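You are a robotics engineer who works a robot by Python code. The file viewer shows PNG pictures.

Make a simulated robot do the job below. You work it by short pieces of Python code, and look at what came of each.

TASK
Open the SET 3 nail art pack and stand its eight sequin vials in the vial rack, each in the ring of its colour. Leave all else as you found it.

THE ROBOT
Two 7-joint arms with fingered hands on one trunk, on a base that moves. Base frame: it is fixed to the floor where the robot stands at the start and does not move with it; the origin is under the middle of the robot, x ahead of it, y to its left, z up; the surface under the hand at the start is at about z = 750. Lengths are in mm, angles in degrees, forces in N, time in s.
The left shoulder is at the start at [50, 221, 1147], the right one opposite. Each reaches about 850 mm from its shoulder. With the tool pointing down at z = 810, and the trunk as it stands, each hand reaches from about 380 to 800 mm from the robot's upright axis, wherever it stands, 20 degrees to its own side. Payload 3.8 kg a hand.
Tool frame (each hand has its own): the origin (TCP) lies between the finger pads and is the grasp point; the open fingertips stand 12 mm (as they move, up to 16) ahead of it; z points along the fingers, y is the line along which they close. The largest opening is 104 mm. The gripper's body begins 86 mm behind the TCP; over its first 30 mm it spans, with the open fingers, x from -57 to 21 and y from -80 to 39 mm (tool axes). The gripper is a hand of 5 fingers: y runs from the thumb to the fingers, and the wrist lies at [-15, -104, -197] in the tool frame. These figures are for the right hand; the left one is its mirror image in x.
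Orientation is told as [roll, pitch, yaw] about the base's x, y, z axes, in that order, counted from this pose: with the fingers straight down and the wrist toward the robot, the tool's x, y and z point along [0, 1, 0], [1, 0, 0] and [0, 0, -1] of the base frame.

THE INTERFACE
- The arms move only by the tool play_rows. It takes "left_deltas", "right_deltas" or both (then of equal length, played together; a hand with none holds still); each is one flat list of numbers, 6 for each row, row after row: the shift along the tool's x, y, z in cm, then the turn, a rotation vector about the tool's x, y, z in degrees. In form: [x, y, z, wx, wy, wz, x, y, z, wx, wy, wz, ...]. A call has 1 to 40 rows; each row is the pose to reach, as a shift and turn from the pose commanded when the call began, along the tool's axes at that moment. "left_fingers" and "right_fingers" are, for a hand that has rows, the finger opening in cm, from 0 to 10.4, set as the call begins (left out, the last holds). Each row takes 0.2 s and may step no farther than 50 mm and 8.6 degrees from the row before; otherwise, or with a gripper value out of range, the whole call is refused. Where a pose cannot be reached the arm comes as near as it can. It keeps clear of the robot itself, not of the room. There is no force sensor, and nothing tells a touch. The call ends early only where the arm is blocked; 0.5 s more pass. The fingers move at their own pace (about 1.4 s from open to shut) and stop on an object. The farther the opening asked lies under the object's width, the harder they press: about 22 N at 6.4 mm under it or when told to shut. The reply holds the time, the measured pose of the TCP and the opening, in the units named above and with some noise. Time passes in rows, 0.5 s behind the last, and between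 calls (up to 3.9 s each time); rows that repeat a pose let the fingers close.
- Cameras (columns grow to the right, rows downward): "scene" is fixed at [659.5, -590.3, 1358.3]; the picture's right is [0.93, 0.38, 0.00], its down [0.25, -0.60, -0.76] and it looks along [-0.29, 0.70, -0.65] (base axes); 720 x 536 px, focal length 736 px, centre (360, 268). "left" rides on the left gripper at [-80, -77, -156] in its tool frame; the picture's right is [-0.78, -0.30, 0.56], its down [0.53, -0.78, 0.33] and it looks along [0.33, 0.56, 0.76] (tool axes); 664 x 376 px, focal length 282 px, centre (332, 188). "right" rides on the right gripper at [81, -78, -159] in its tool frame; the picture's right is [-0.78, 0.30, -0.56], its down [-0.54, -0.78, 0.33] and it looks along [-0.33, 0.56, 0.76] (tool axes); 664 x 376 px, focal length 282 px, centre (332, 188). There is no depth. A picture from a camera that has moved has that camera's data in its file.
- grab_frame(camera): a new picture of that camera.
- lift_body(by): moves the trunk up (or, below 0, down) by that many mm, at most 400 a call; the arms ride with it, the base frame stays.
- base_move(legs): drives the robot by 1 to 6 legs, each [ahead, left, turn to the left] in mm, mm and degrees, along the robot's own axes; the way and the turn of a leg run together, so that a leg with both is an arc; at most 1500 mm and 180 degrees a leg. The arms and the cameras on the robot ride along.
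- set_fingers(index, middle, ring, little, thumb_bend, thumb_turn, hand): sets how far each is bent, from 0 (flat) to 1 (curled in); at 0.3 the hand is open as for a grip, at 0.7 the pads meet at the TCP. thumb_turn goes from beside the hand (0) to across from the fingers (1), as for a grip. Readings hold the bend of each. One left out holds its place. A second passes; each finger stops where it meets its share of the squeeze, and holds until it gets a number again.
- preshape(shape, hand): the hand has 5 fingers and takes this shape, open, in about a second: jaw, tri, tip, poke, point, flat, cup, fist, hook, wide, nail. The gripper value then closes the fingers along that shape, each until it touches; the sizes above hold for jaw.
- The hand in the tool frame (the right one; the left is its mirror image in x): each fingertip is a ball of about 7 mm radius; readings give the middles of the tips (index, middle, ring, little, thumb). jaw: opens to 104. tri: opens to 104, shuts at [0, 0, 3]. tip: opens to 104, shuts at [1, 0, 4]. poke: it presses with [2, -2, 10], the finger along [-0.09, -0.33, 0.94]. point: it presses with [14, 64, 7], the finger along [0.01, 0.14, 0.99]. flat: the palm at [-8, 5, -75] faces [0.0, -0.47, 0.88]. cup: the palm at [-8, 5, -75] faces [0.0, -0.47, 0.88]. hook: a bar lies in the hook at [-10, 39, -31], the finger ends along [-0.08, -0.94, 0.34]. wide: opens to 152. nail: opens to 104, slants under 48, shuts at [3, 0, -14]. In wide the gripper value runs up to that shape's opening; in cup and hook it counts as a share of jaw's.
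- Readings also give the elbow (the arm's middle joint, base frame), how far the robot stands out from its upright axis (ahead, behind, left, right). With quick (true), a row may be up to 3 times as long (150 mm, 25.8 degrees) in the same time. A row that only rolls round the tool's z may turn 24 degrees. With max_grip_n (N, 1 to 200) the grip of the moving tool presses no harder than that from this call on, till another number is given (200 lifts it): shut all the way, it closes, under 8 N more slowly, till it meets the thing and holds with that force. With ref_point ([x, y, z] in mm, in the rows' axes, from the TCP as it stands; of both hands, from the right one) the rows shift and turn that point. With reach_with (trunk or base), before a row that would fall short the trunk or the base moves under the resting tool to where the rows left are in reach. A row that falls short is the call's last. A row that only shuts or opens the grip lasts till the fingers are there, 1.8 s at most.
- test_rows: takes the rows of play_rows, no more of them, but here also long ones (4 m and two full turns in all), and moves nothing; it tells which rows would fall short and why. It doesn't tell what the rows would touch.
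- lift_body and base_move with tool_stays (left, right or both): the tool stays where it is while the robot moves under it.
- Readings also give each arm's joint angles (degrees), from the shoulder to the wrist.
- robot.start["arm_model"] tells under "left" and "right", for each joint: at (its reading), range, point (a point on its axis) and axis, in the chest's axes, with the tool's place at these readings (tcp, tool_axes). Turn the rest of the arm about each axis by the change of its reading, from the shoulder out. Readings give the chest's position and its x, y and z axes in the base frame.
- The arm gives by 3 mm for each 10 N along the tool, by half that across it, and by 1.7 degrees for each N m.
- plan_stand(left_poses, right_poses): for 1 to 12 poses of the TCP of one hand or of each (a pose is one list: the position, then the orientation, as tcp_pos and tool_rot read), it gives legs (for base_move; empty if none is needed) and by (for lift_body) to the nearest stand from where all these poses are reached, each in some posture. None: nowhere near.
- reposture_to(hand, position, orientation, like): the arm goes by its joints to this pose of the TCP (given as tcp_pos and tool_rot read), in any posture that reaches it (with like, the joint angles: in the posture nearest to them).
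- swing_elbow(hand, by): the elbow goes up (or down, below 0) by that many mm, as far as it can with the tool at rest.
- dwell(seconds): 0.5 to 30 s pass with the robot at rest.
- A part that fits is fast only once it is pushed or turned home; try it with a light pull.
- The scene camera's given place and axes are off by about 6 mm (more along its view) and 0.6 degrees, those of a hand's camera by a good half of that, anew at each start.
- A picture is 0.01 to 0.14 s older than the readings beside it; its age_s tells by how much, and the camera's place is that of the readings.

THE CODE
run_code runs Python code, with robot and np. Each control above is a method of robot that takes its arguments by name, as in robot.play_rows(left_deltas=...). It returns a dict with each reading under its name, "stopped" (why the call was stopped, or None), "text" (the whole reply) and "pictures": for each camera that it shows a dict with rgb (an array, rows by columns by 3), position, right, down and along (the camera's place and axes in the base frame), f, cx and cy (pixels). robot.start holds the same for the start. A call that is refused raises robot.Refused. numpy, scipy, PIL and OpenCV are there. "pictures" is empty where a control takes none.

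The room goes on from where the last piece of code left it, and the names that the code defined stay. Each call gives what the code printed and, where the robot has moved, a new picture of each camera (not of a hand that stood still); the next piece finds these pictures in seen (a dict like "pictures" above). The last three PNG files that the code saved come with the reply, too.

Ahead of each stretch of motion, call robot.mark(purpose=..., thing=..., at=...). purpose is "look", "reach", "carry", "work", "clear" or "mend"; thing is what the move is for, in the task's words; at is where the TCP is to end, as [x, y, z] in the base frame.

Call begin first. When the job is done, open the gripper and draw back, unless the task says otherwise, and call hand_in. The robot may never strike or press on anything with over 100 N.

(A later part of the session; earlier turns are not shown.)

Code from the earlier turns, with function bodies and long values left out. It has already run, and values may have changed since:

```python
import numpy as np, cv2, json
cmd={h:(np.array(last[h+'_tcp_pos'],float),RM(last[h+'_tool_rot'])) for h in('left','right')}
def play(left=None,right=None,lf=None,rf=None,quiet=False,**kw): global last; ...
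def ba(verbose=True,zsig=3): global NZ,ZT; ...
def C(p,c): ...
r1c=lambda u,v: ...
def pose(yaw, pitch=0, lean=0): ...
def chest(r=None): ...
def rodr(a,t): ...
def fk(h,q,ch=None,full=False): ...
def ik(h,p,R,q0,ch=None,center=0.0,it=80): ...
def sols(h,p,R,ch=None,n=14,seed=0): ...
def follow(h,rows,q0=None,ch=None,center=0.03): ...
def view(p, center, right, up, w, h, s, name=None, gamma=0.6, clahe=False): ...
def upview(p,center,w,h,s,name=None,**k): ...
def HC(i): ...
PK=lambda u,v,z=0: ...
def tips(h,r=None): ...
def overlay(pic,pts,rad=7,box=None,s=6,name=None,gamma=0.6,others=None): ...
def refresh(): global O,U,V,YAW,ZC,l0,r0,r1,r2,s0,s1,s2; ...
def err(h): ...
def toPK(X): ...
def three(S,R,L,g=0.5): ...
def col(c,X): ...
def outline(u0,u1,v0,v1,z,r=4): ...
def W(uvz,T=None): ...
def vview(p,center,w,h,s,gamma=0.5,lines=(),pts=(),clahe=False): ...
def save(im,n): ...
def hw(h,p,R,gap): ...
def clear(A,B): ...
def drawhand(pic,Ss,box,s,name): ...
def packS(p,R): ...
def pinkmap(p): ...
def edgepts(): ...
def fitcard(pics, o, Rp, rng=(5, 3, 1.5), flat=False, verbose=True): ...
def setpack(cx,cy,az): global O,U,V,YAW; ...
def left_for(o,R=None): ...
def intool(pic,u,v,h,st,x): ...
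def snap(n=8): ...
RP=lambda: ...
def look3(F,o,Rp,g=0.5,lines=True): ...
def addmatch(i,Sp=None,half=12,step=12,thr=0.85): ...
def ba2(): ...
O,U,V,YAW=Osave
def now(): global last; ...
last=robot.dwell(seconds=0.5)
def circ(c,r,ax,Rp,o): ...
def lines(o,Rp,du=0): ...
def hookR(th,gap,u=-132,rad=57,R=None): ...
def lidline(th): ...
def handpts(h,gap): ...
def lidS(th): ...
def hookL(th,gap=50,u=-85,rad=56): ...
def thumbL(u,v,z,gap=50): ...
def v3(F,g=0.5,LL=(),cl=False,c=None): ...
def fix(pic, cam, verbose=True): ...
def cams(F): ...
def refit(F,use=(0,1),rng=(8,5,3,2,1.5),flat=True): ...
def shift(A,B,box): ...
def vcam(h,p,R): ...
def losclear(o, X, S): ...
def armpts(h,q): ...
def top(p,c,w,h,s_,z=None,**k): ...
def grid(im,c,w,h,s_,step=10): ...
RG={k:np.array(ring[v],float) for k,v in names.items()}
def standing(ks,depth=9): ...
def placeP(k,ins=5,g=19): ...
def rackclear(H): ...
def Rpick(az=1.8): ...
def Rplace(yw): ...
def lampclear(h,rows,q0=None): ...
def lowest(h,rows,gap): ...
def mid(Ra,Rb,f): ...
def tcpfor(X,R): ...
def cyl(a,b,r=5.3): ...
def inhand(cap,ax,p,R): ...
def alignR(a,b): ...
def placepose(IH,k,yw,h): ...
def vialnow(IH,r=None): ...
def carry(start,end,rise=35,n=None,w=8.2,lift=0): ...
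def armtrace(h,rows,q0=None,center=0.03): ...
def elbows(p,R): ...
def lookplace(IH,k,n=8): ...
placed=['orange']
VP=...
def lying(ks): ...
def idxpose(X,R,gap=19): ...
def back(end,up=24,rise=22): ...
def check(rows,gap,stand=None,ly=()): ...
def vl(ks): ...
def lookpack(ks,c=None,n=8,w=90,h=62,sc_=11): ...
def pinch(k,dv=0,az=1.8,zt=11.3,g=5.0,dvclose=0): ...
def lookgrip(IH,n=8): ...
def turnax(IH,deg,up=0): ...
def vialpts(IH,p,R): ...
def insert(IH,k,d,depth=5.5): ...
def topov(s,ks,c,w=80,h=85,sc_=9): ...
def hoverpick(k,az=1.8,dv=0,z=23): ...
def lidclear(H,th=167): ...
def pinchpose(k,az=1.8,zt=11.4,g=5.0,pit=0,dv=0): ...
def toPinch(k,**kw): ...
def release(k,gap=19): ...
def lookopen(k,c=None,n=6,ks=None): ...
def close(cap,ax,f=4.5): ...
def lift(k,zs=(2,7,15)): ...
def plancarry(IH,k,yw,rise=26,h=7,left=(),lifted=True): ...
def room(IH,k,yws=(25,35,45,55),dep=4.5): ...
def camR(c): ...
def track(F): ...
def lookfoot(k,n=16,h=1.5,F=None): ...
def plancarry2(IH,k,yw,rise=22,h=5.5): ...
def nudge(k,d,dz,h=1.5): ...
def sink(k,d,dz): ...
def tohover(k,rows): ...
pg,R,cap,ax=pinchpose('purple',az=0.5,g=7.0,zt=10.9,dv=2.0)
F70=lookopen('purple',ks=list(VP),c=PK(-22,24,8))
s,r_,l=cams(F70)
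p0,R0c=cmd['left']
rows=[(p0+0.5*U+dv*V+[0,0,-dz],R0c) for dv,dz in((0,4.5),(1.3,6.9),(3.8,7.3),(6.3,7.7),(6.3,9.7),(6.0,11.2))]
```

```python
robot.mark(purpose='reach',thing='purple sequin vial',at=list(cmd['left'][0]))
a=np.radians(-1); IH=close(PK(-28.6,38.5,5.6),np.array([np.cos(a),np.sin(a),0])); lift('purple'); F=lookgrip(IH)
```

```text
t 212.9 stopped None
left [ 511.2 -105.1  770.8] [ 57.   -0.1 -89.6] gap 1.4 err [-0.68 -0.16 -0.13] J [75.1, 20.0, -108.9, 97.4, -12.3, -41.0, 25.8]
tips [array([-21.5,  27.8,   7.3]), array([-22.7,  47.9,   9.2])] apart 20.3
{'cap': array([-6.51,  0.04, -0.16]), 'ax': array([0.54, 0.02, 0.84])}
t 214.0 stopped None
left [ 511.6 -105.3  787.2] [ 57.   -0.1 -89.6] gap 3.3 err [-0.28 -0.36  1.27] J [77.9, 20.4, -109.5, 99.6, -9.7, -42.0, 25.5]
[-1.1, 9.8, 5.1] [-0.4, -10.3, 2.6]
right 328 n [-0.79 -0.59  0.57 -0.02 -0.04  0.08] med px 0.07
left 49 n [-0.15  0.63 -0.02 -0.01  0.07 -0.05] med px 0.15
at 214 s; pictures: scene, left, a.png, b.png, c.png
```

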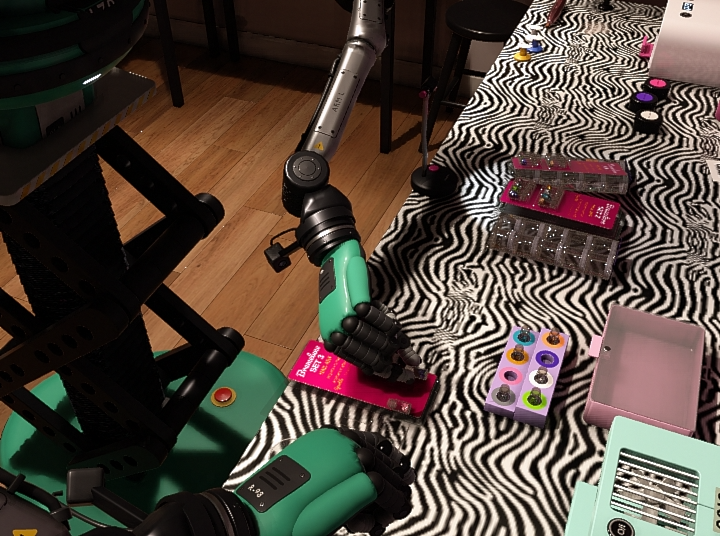

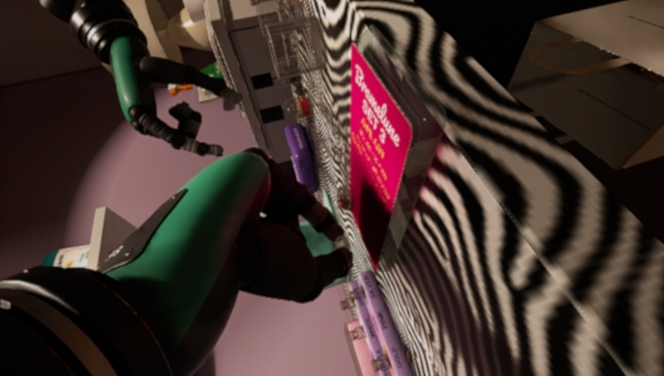

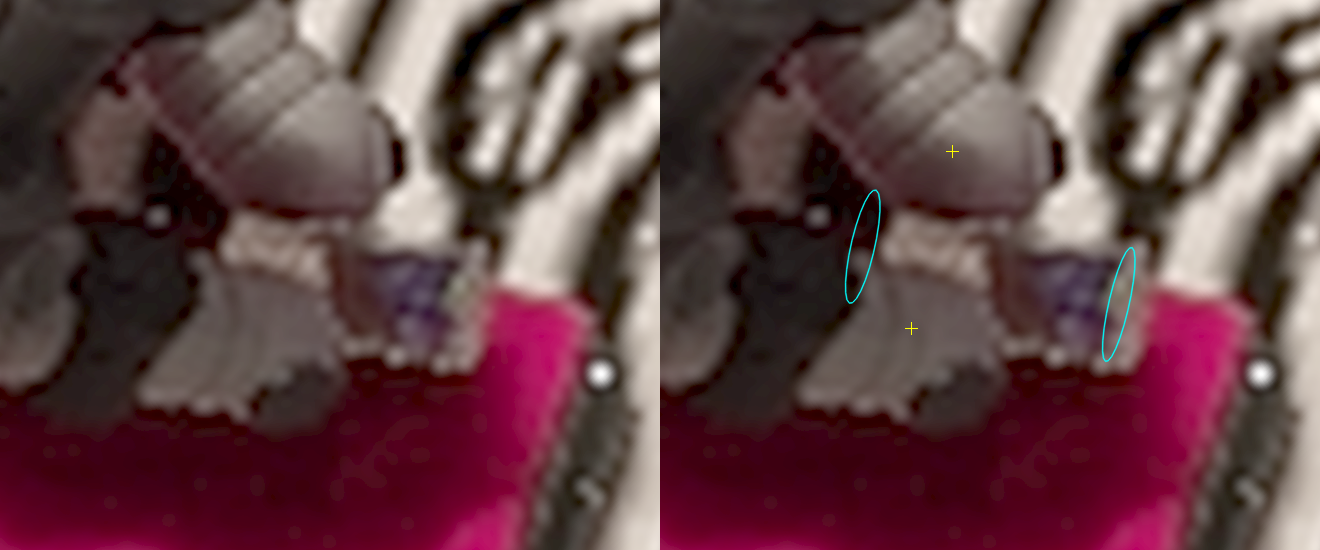

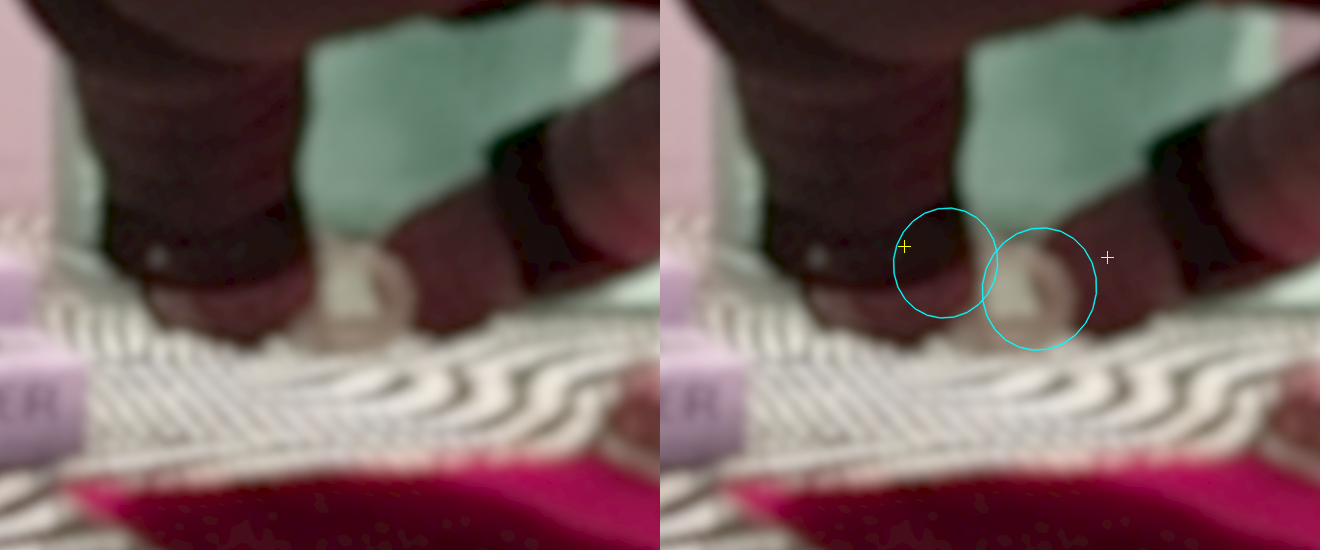

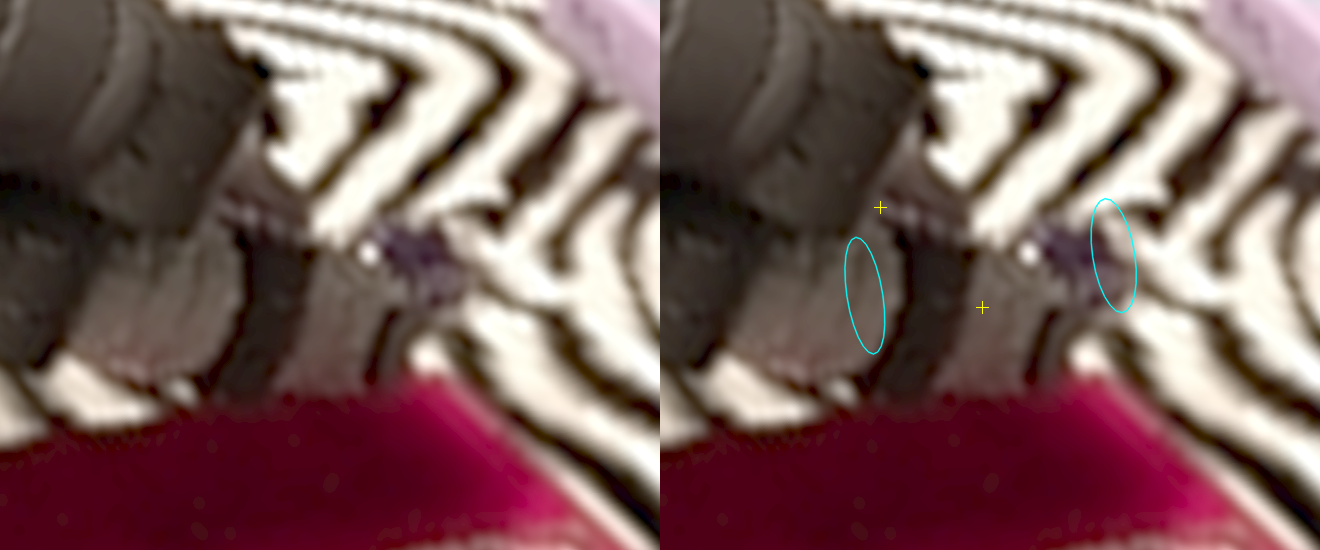

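```python
IH['cap']=IH['cap']+1.0*IH['ax']
del VP['purple']
room(IH,'purple',(15,22,28,35,42))
save(topov(cams(F)[0],list(VP),PK(-32,25,5.6)),'a.png')
rows,ok=plancarry2(IH,'purple',28);print(ok)
```

```text
purple 15 [(np.float64(6.6), np.float64(7.4)), (np.float64(6.5), np.float64(4.8))]
purple 22 [(np.float64(6.6), np.float64(7.3)), (np.float64(6.5), np.float64(5.1))]
purple 28 [(np.float64(6.6), np.float64(6.9)), (np.float64(6.5), np.float64(5.6))]
purple 35 [(np.float64(6.6), np.float64(5.2)), (np.float64(6.5), np.float64(6.0))]
purple 42 [(np.float64(6.6), np.float64(3.1)), (np.float64(6.5), np.float64(3.4))]
n 21 lamp 98 standing [84, 82, 76, 68, 60, 52, 44, 39, 37, 36, 29, 25, 23, 23, 24, 24, 21, 19, 16, 13, 12]
low [33, 37, 41, 44, 46, 49, 51, 53, 55, 56, 57, 58, 58, 58, 58, 57, 56, 54, 50, 44, 41]
lying [21, 28, 35, 43, 53, 64, 76, 85, 94, 104, 112, 120, 128, 134, 139, 142, 143, 143, 141, 139, 138]
every row is in reach
vial-standing [71, 68, 63, 57, 50, 44, 38, 34, 33, 25, 20, 19, 20, 21, 22, 21, 20, 19, 18, 18, 18]
vial-rack [32, 36, 39, 42, 44, 45, 40, 37, 35, 35, 30, 26, 25, 24, 22, 21, 19, 16, 12, 6, 3]
True
at 214 s; pictures: scene, a.png
```

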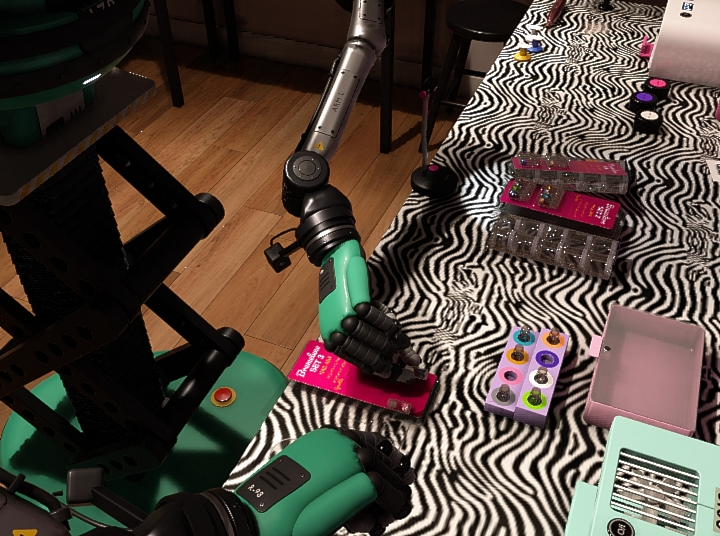

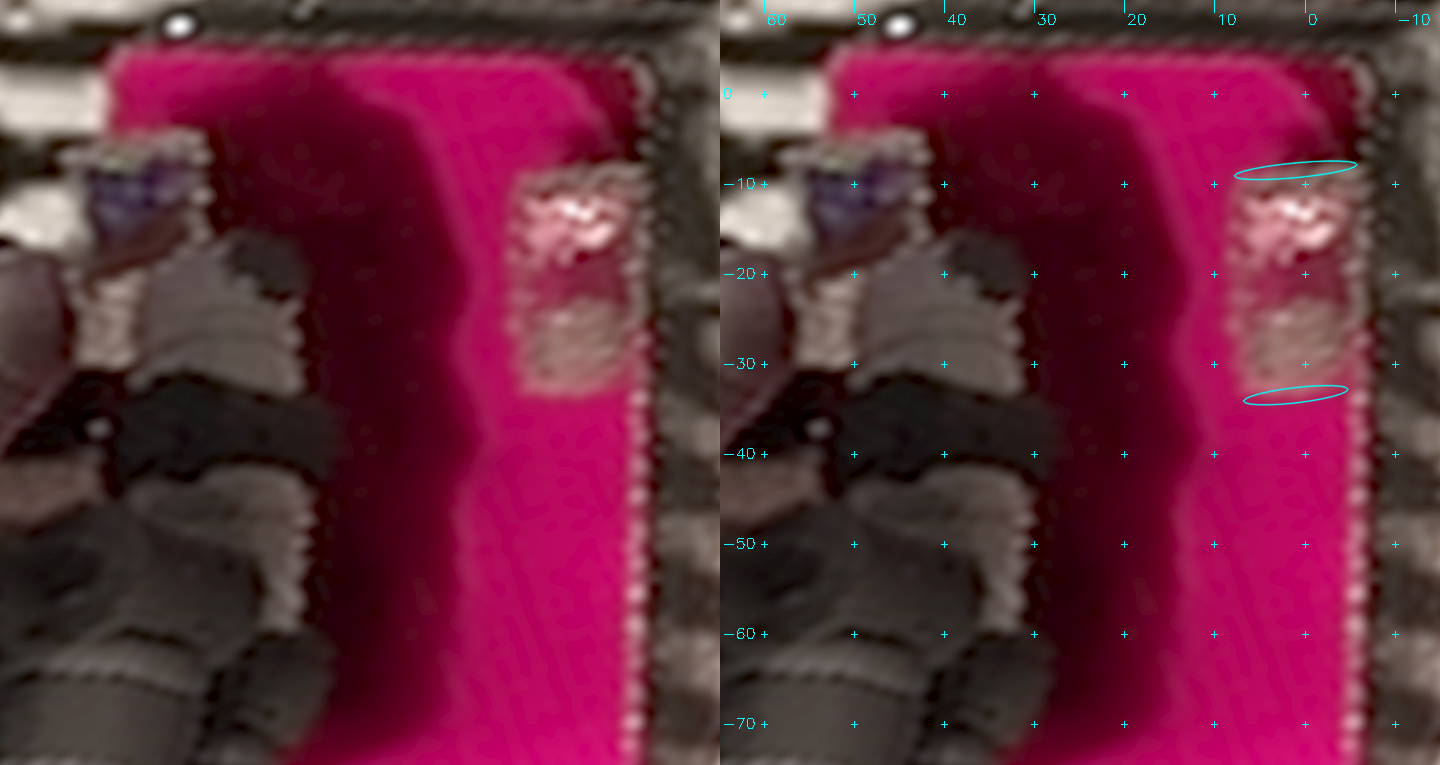

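```python
F=tohover('purple',rows)
```

```text
t 218.7 stopped None
left [640.7 -26.  801.1] [-33.    1.4  28.1] gap 1.9 err [-0.73  0.2   0.74] J [53.6, 14.6, -59.0, 78.5, 11.1, -60.4, 97.6]
right 461 n [-0.72 -0.56  0.44 -0.03 -0.05  0.07] med px 0.06
left 131 n [-0.76 -0.45  0.42 -0.1   0.03  0.  ] med px 0.09
cap [643.35 -30.68 803.78] bottom [643.35 -30.68 779.48] rel ring [-1.02 -0.4   6.24] elbow [266.9, 269.9, 957.0]
at 219 s; pictures: scene, left, b.png, c.png, a.png
```

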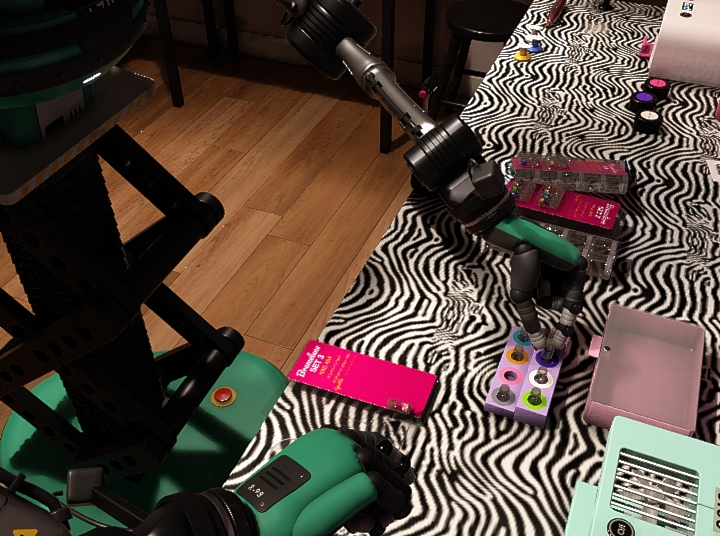

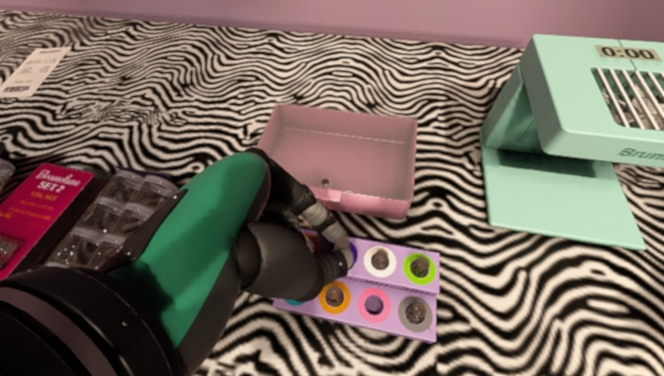

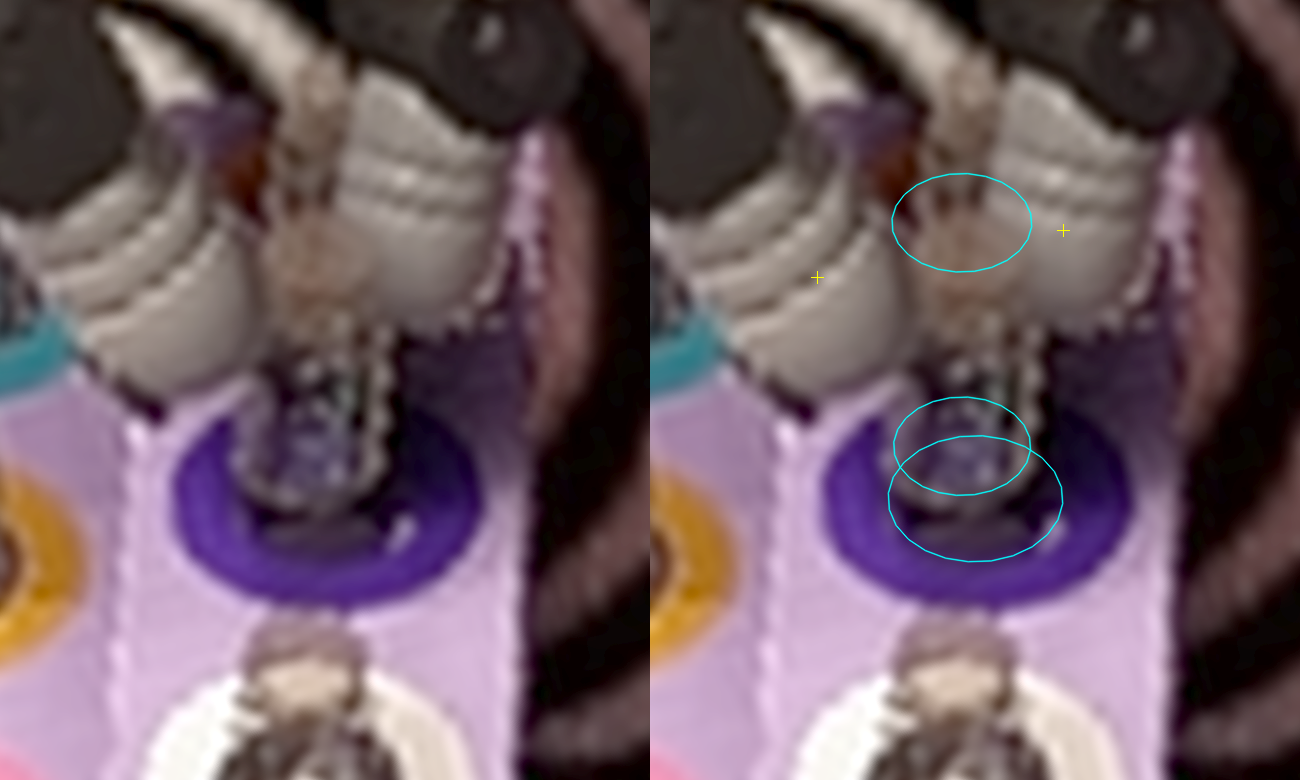

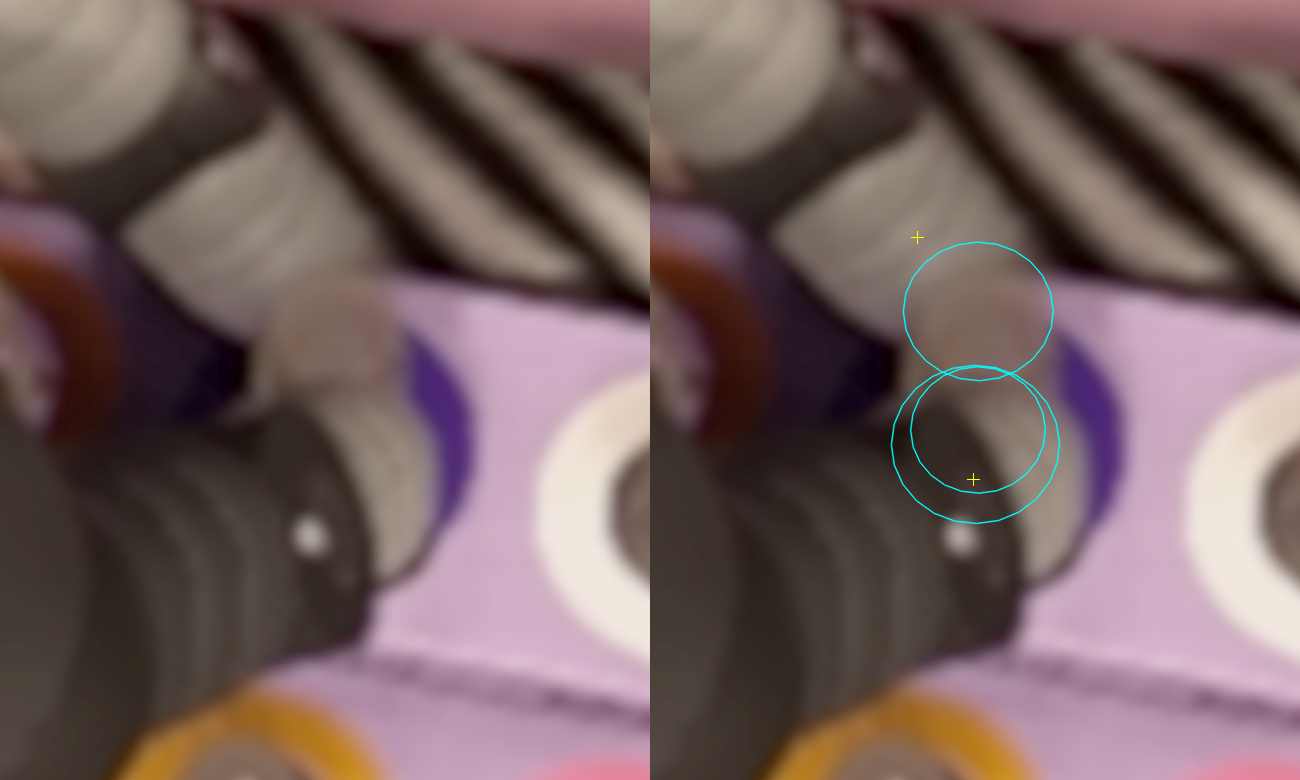

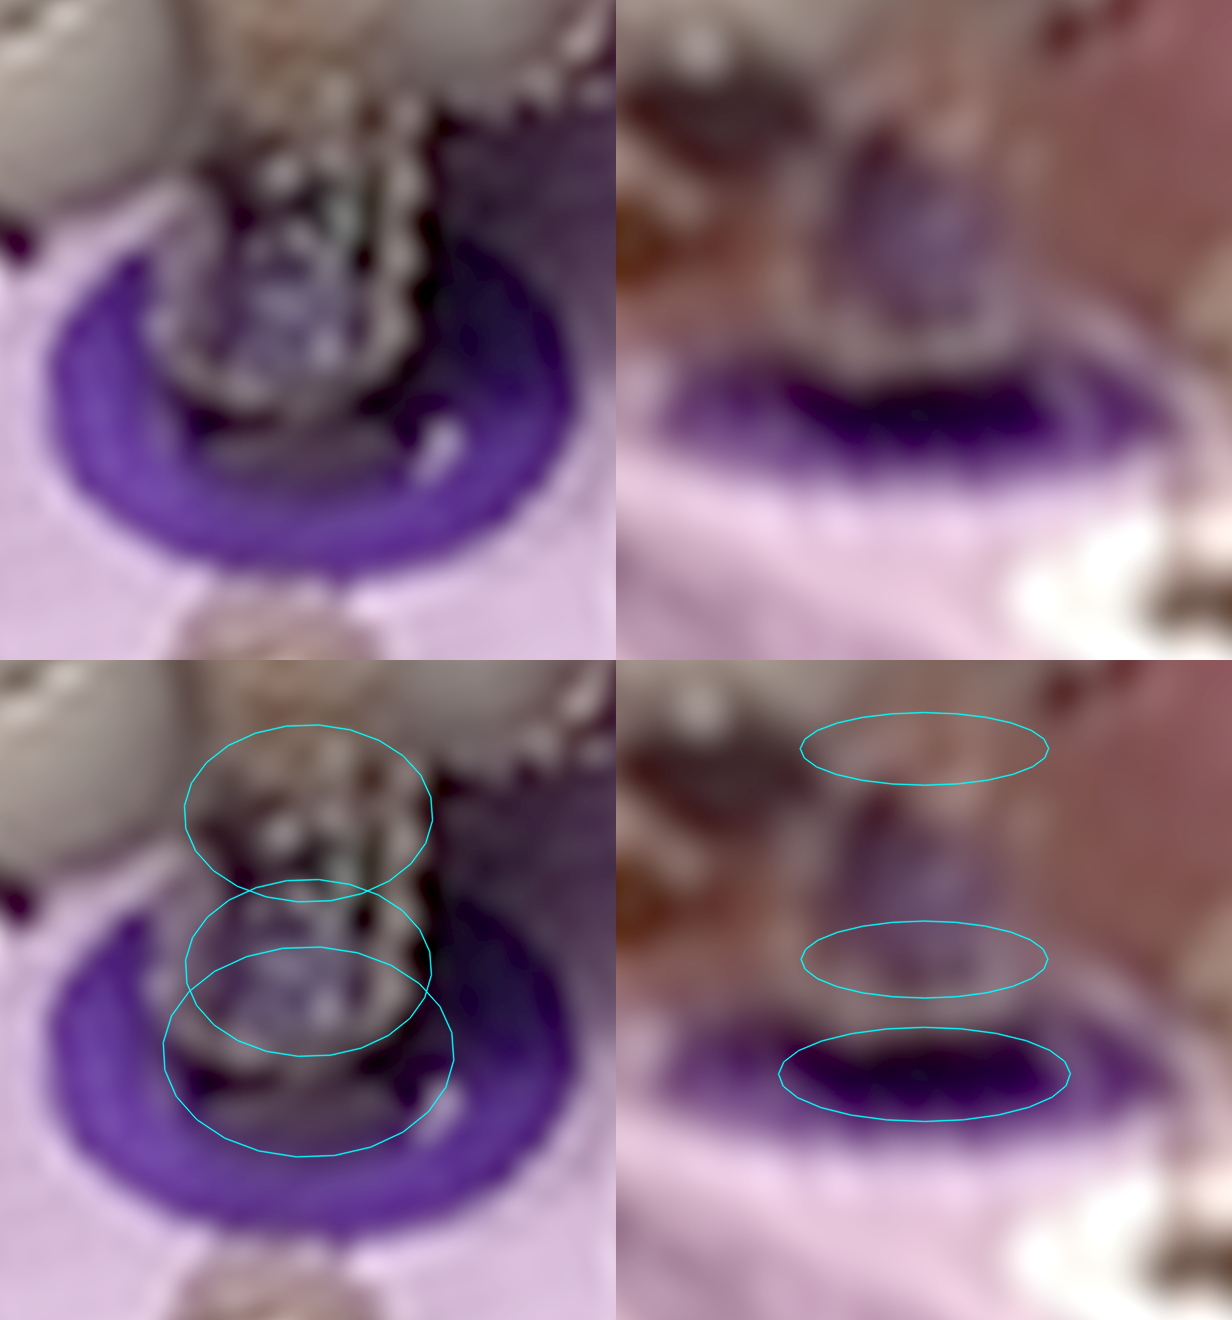

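```python
F=nudge('purple',(1.2,0.3),2.8)
```

```text
t 219.5 stopped None
left [643.3 -26.3 798.8] [-33.    1.4  28.1] gap 1.9 err [ 0.67 -0.4   1.24] J [53.8, 14.2, -59.0, 77.5, 11.0, -59.8, 97.4]
right 459 n [-0.74 -0.59  0.4  -0.02 -0.06  0.07] med px 0.06
left 124 n [-0.23 -0.48  1.14 -0.09  0.01 -0.01] med px 0.1
at 219 s; pictures: scene, a.png
```

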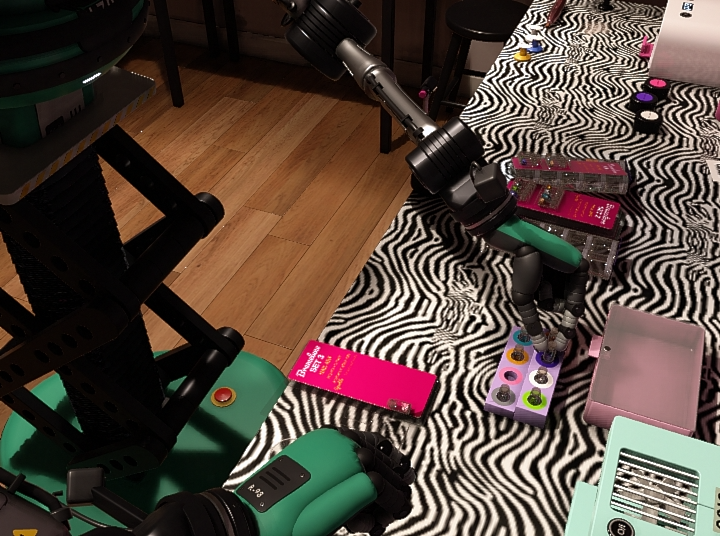

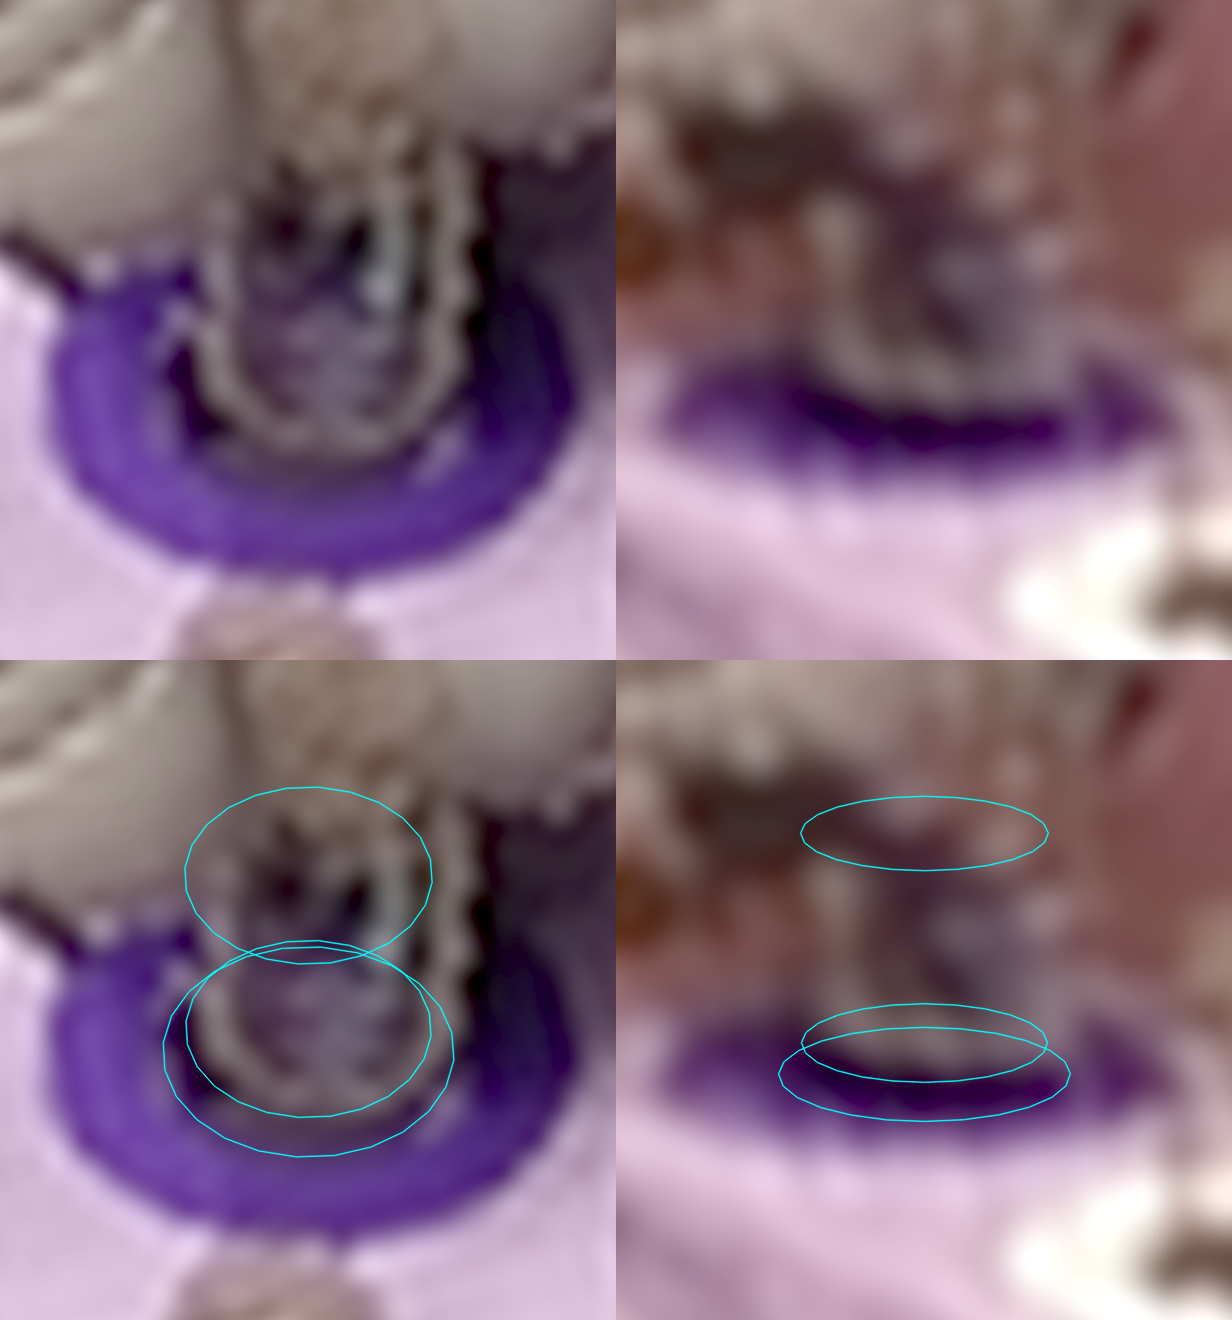

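```python
F=sink('purple',(-0.4,0.25),6.3)
```

```text
t 220.3 stopped None
left [641.9 -25.3 791.3] [-33.    1.4  28.1] gap 1.9 err [-0.33  0.35  0.04] J [53.1, 14.2, -59.1, 77.1, 10.4, -59.2, 97.7]
right 462 n [-0.71 -0.61  0.45 -0.03 -0.06  0.07] med px 0.06
left 132 n [ 0.22 -1.27  0.16 -0.1   0.02 -0.06] med px 0.08
at 220 s; pictures: scene, left, a.png, c.png
```

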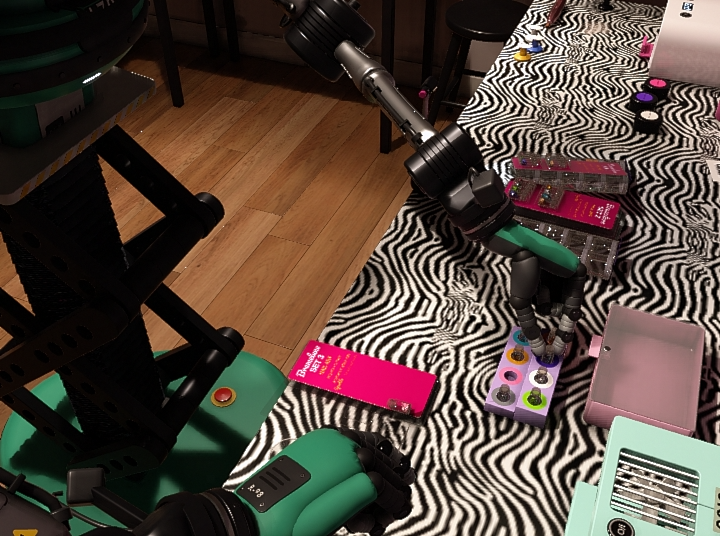

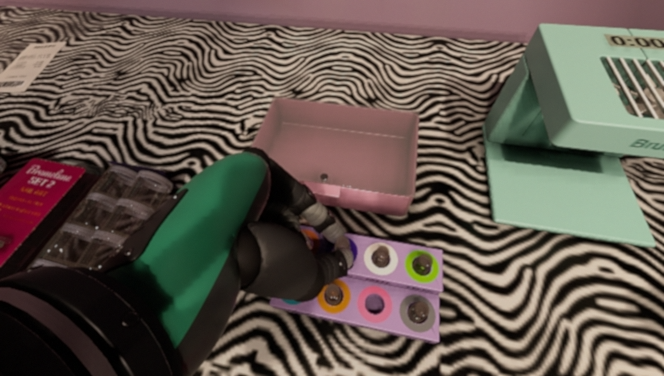

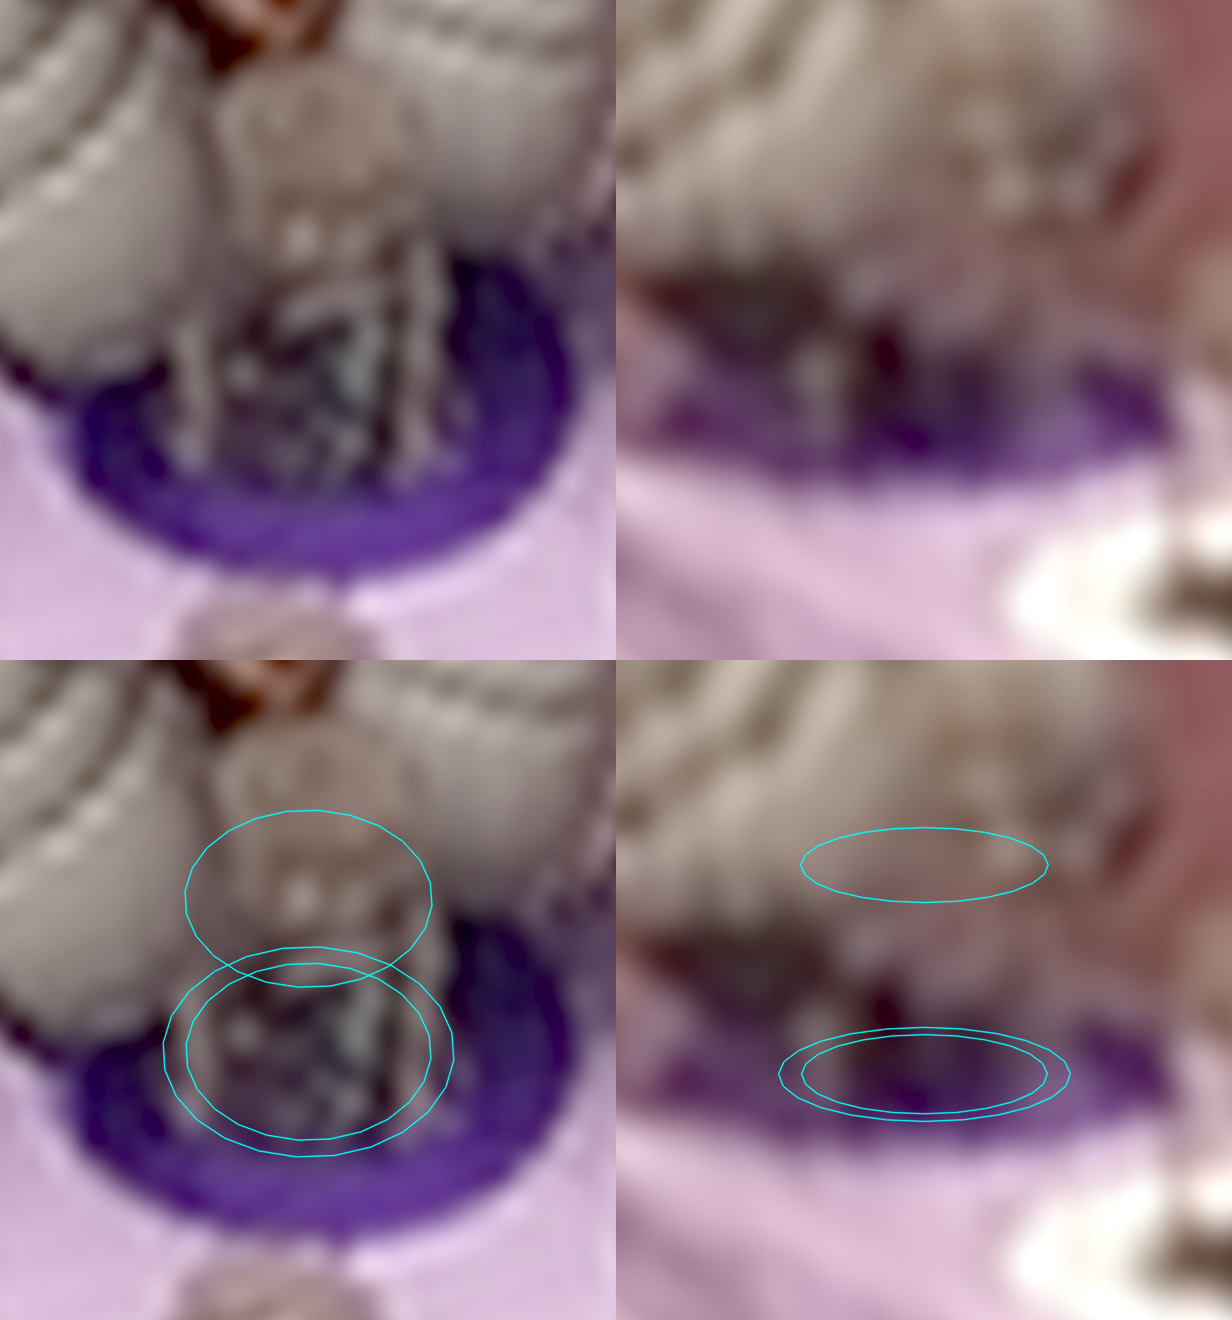

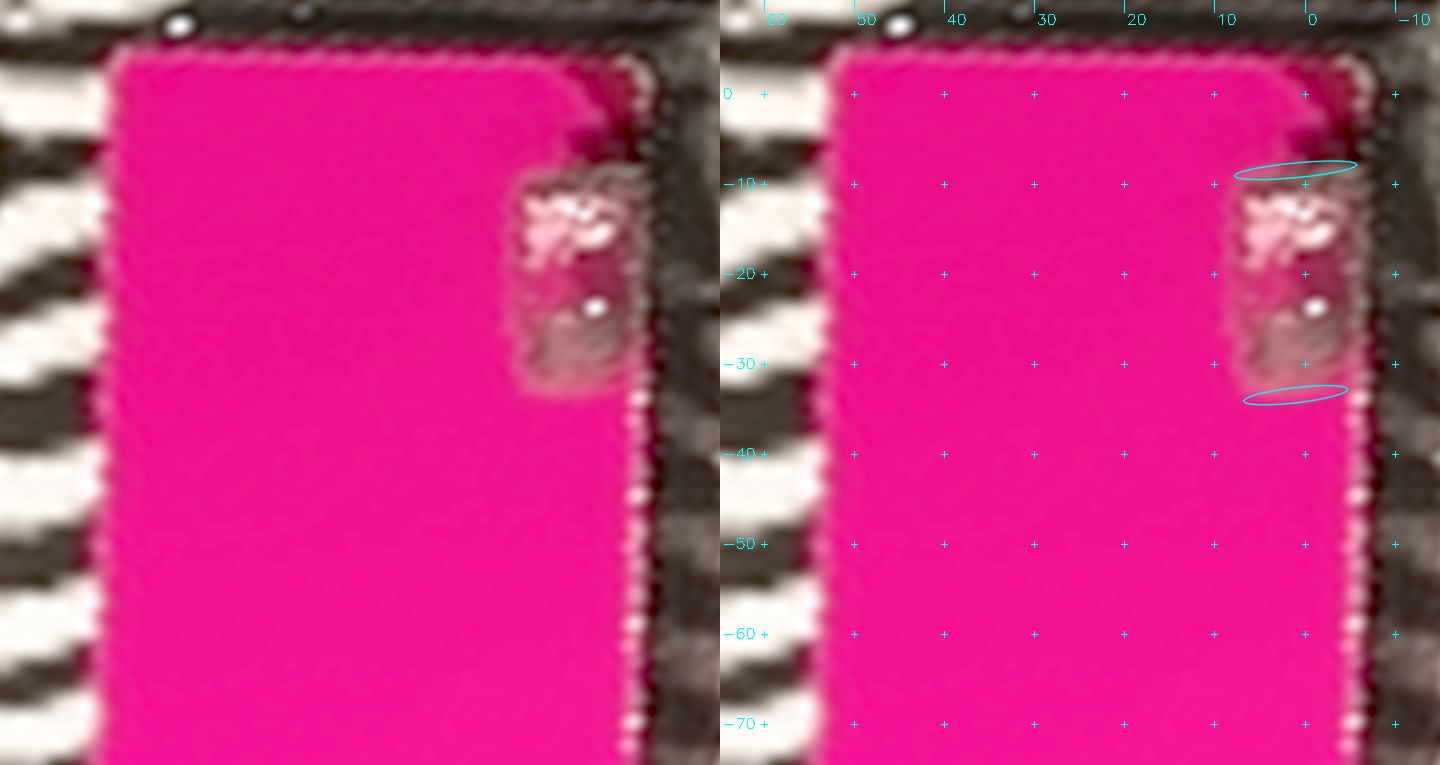

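```python
placed.append('purple');release('purple',15)
F=snap(8);s,r_,l=cams(F)
c=RG['purple']+[0,0,8]
save(np.hstack([vview(s,c,50,50,12,0.6),vview(r_,c,50,50,12,0.6)]),'a.png')
VP['pink']=(-33.4,1.5)
for pit in(0,-6,6,10,13):
    pg,R,cap,ax=pinchpose('pink',az=0.5,g=7,zt=10.9,pit=pit)
    for g in(15,6):
        H=hw('left',pg,R,g);q=np.array([toPK(x) for x in H[:,:3]])
        oncard=(q[:,1]>-1)&(q[:,1]<62)&(q[:,0]>-160)
        print(pit,g,'lid',round(lidclear(H),1),'card',round((q[:,2]-H[:,3])[oncard].min(),1),'low',lowest('left',[(pg,R)],g))
```

```text
t 221.8 stopped None
left [641.8 -25.3 791.3] [-33.    1.4  28.1] gap 13.4 err [-0.43  0.35  0.04] J [53.1, 14.2, -59.1, 77.1, 10.4, -59.2, 97.7]
right 453 n [-0.74 -0.57  0.4  -0.02 -0.06  0.07] med px 0.06
left 136 n [ 0.22 -1.3   0.16 -0.09  0.02 -0.06] med px 0.08
0 15 lid -2.4 card 1.3 low [12]
0 6 lid -1.4 card 1.3 low [12]
-6 15 lid -4.0 card 2.9 low [11]
-6 6 lid -2.8 card 2.4 low [11]
6 15 lid -0.8 card -0.3 low [10]
6 6 lid -0.2 card 0.2 low [11]
10 15 lid 0.3 card -1.4 low [9]
10 6 lid 0.6 card -0.6 low [10]
13 15 lid 1.1 card -2.2 low [9]
13 6 lid 1.1 card -1.2 low [10]
at 222 s; pictures: scene, left, a.png
```

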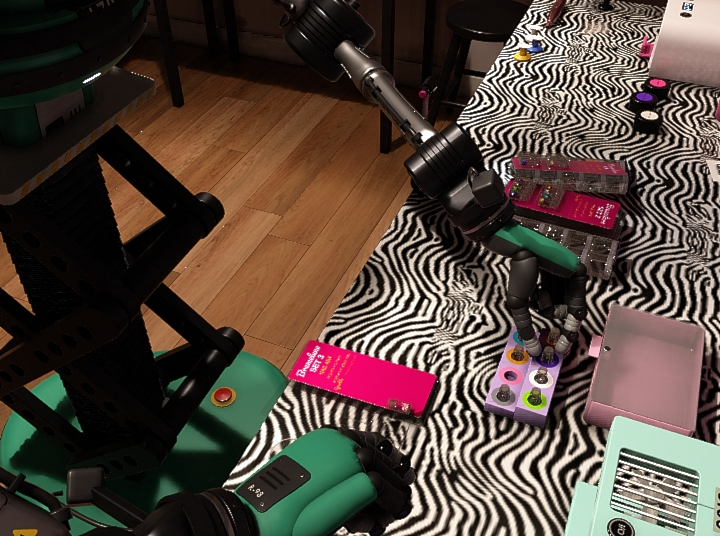

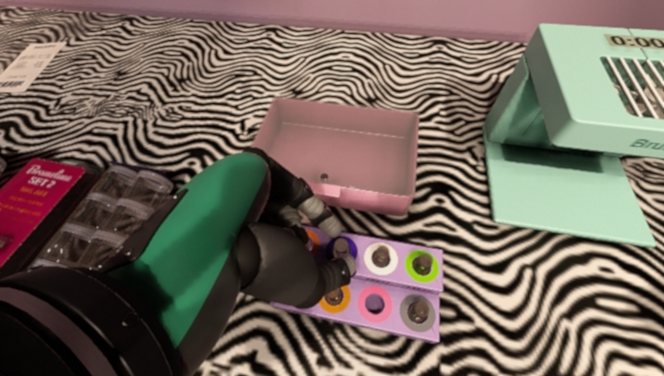

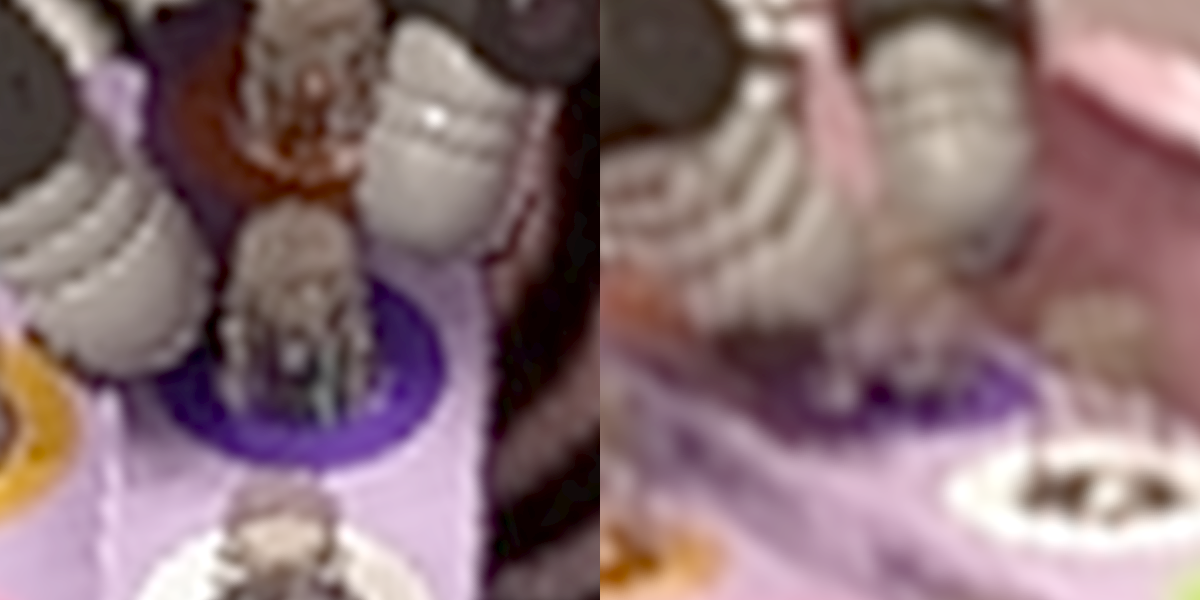

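```python
for pit,dv,zt in((5,0,10.9),(5,4,10.9),(4,5,10.9),(3,6,10.9)):
    VP['pink']=(-33.2,1.5+dv)
    pg,R,cap,ax=pinchpose('pink',az=0.5,g=7,zt=zt,pit=pit)
    for g in(15,6):
        H=hw('left',pg,R,g);q=np.array([toPK(x) for x in H[:,:3]])
        oncard=(q[:,1]>-1)&(q[:,1]<62)&(q[:,0]>-160)
        far=np.linalg.norm(H[:,:3]-pg,axis=1)>60
        i=np.argmin((H[:,2]-H[:,3])[far])
        print(pit,dv,g,'lid',round(lidclear(H),1),'card',round((q[:,2]-H[:,3])[oncard].min(),1),'body low',H[far][i].round())
    # expected tips from the purple pick
    print([toPK(pg+R@np.array(t)).round(1) for t in([-1.1,9.8,5.1],[-0.4,-10.3,2.6])],[toPK(pg+R@np.array(t)).round(1) for t in np.array(last['left_fingertips'])[[0,4]]])
VP['pink']=(-33.2,1.5)
```

```text
5 0 15 lid -1.0 card -0.0 body low [323. -59. 783.  22.]
5 0 6 lid -0.4 card 0.4 body low [323. -59. 783.  22.]
[array([-25.5,  -7.6,   7.9]), array([-26.7,  12.6,   8.1])] [array([-26.8, -12.3,  10.1]), array([-26.2,  18.8,   7.2])]
5 4 15 lid -0.1 card -0.0 body low [322. -55. 783.  22.]
5 4 6 lid 0.5 card 0.4 body low [322. -55. 783.  22.]
[array([-25.5,  -3.6,   7.9]), array([-26.7,  16.6,   8.1])] [array([-26.8,  -8.3,  10.1]), array([-26.2,  22.8,   7.2])]
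4 5 15 lid -0.2 card 0.2 body low [322. -55. 785.  22.]
4 5 6 lid 0.5 card 0.6 body low [322. -55. 785.  22.]
[array([-25.5,  -2.6,   7.8]), array([-26.7,  17.6,   8.3])] [array([-26.8,  -7.4,   9.8]), array([-26.2,  23.7,   7.5])]
3 6 15 lid -0.2 card 0.5 body low [322. -54. 786.  22.]
3 6 6 lid 0.6 card 0.7 body low [322. -54. 786.  22.]
[array([-25.5,  -1.7,   7.6]), array([-26.7,  18.5,   8.5])] [array([-26.8,  -6.4,   9.6]), array([-26.2,  24.7,   7.8])]
at 222 s; pictures: none, as the robot has not moved
```

```python
pg,R,cap,ax=pinchpose('pink',az=0.5,g=7,zt=10.9,pit=4,dv=1)
rows=back((pg+[0,0,11.5],R),rise=24)
check(rows,15,ly=list(VP))
print('lid',[round(lidclear(hw('left',p,R_,15))) if any((toPK(x)[1]<3 and toPK(x)[1]>-66 and toPK(x)[0]>-155) for x in hw('left',p,R_,15)[:,:3]) else None for p,R_ in rows])
print([p.round().tolist() for p,_ in rows])
```

```text
n 21 lamp 97 standing [2, 8, 18, 19, 21, 25, 29, 33, 39, 38, 42, 50, 60, 71, 82, 88, 93, 95, 95, 94, 94]
low [36, 46, 60, 61, 61, 61, 61, 60, 60, 59, 57, 55, 53, 51, 49, 46, 42, 39, 35, 30, 22]
lying [135, 138, 141, 137, 131, 124, 115, 105, 94, 83, 71, 61, 51, 43, 37, 31, 27, 23, 19, 14, 8]
every row is in reach
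lid [None, None, None, None, None, None, None, None, None, None, None, None, None, 82, 56, 43, 37, 30, 24, 17, 10]
[[642.0, -26.0, 796.0], [642.0, -26.0, 806.0], [641.0, -27.0, 819.0], [637.0, -30.0, 822.0], [631.0, -35.0, 823.0], [624.0, -41.0, 825.0], [615.0, -49.0, 825.0], [604.0, -58.0, 826.0], [593.0, -67.0, 825.0], [582.0, -77.0, 825.0], [570.0, -87.0, 823.0], [558.0, -97.0, 822.0], [547.0, -106.0, 819.0], [537.0, -115.0, 817.0], [528.0, -123.0, 813.0], [520.0, -130.0, 810.0], [514.0, -135.0, 805.0], [510.0, -138.0, 801.0], [508.0, -139.0, 795.0], [508.0, -139.0, 789.0], [508.0, -139.0, 782.0]]
at 222 s; pictures: scene
```

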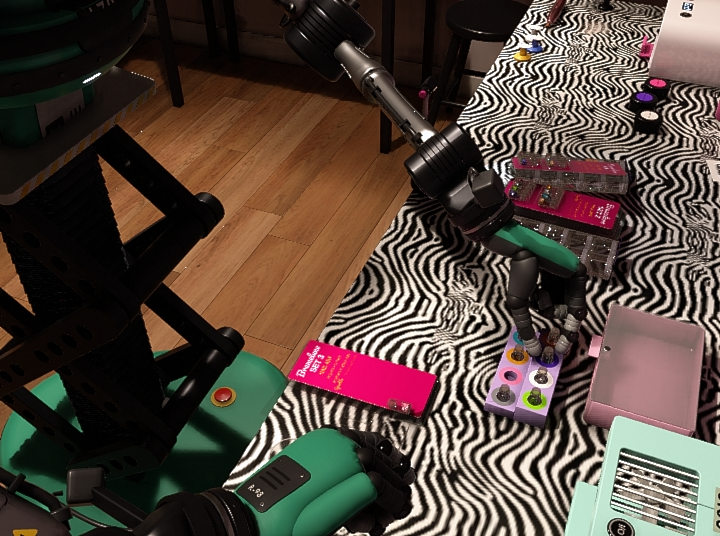

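```python
robot.mark(purpose='reach',thing='pink sequin vial',at=list(rows[-1][0]))
play(left=rows);F=lookopen('pink')
```

```text
t 226.4 stopped None
left [ 508.9 -138.8  784.4] [ 57.3  -3.9 -89.4] gap 13.2 err [0.63 0.59 2.36] J [75.8, 15.1, -109.5, 94.5, -14.9, -41.9, 32.0]
right 295 n [-0.72 -0.71  0.53 -0.01 -0.04  0.08] med px 0.06
left 22 n [-0.25 -0.45 -1.5   0.02 -0.05 -0.05] med px 0.16
tips [array([-25.5, -10.1,  23.4]), array([-25.5,  20.3,  21.3])] [-0.1, 14.0, 3.7] [-0.5, -16.5, 3.2]
at 226 s; pictures: scene, left, a.png, b.png, c.png
```

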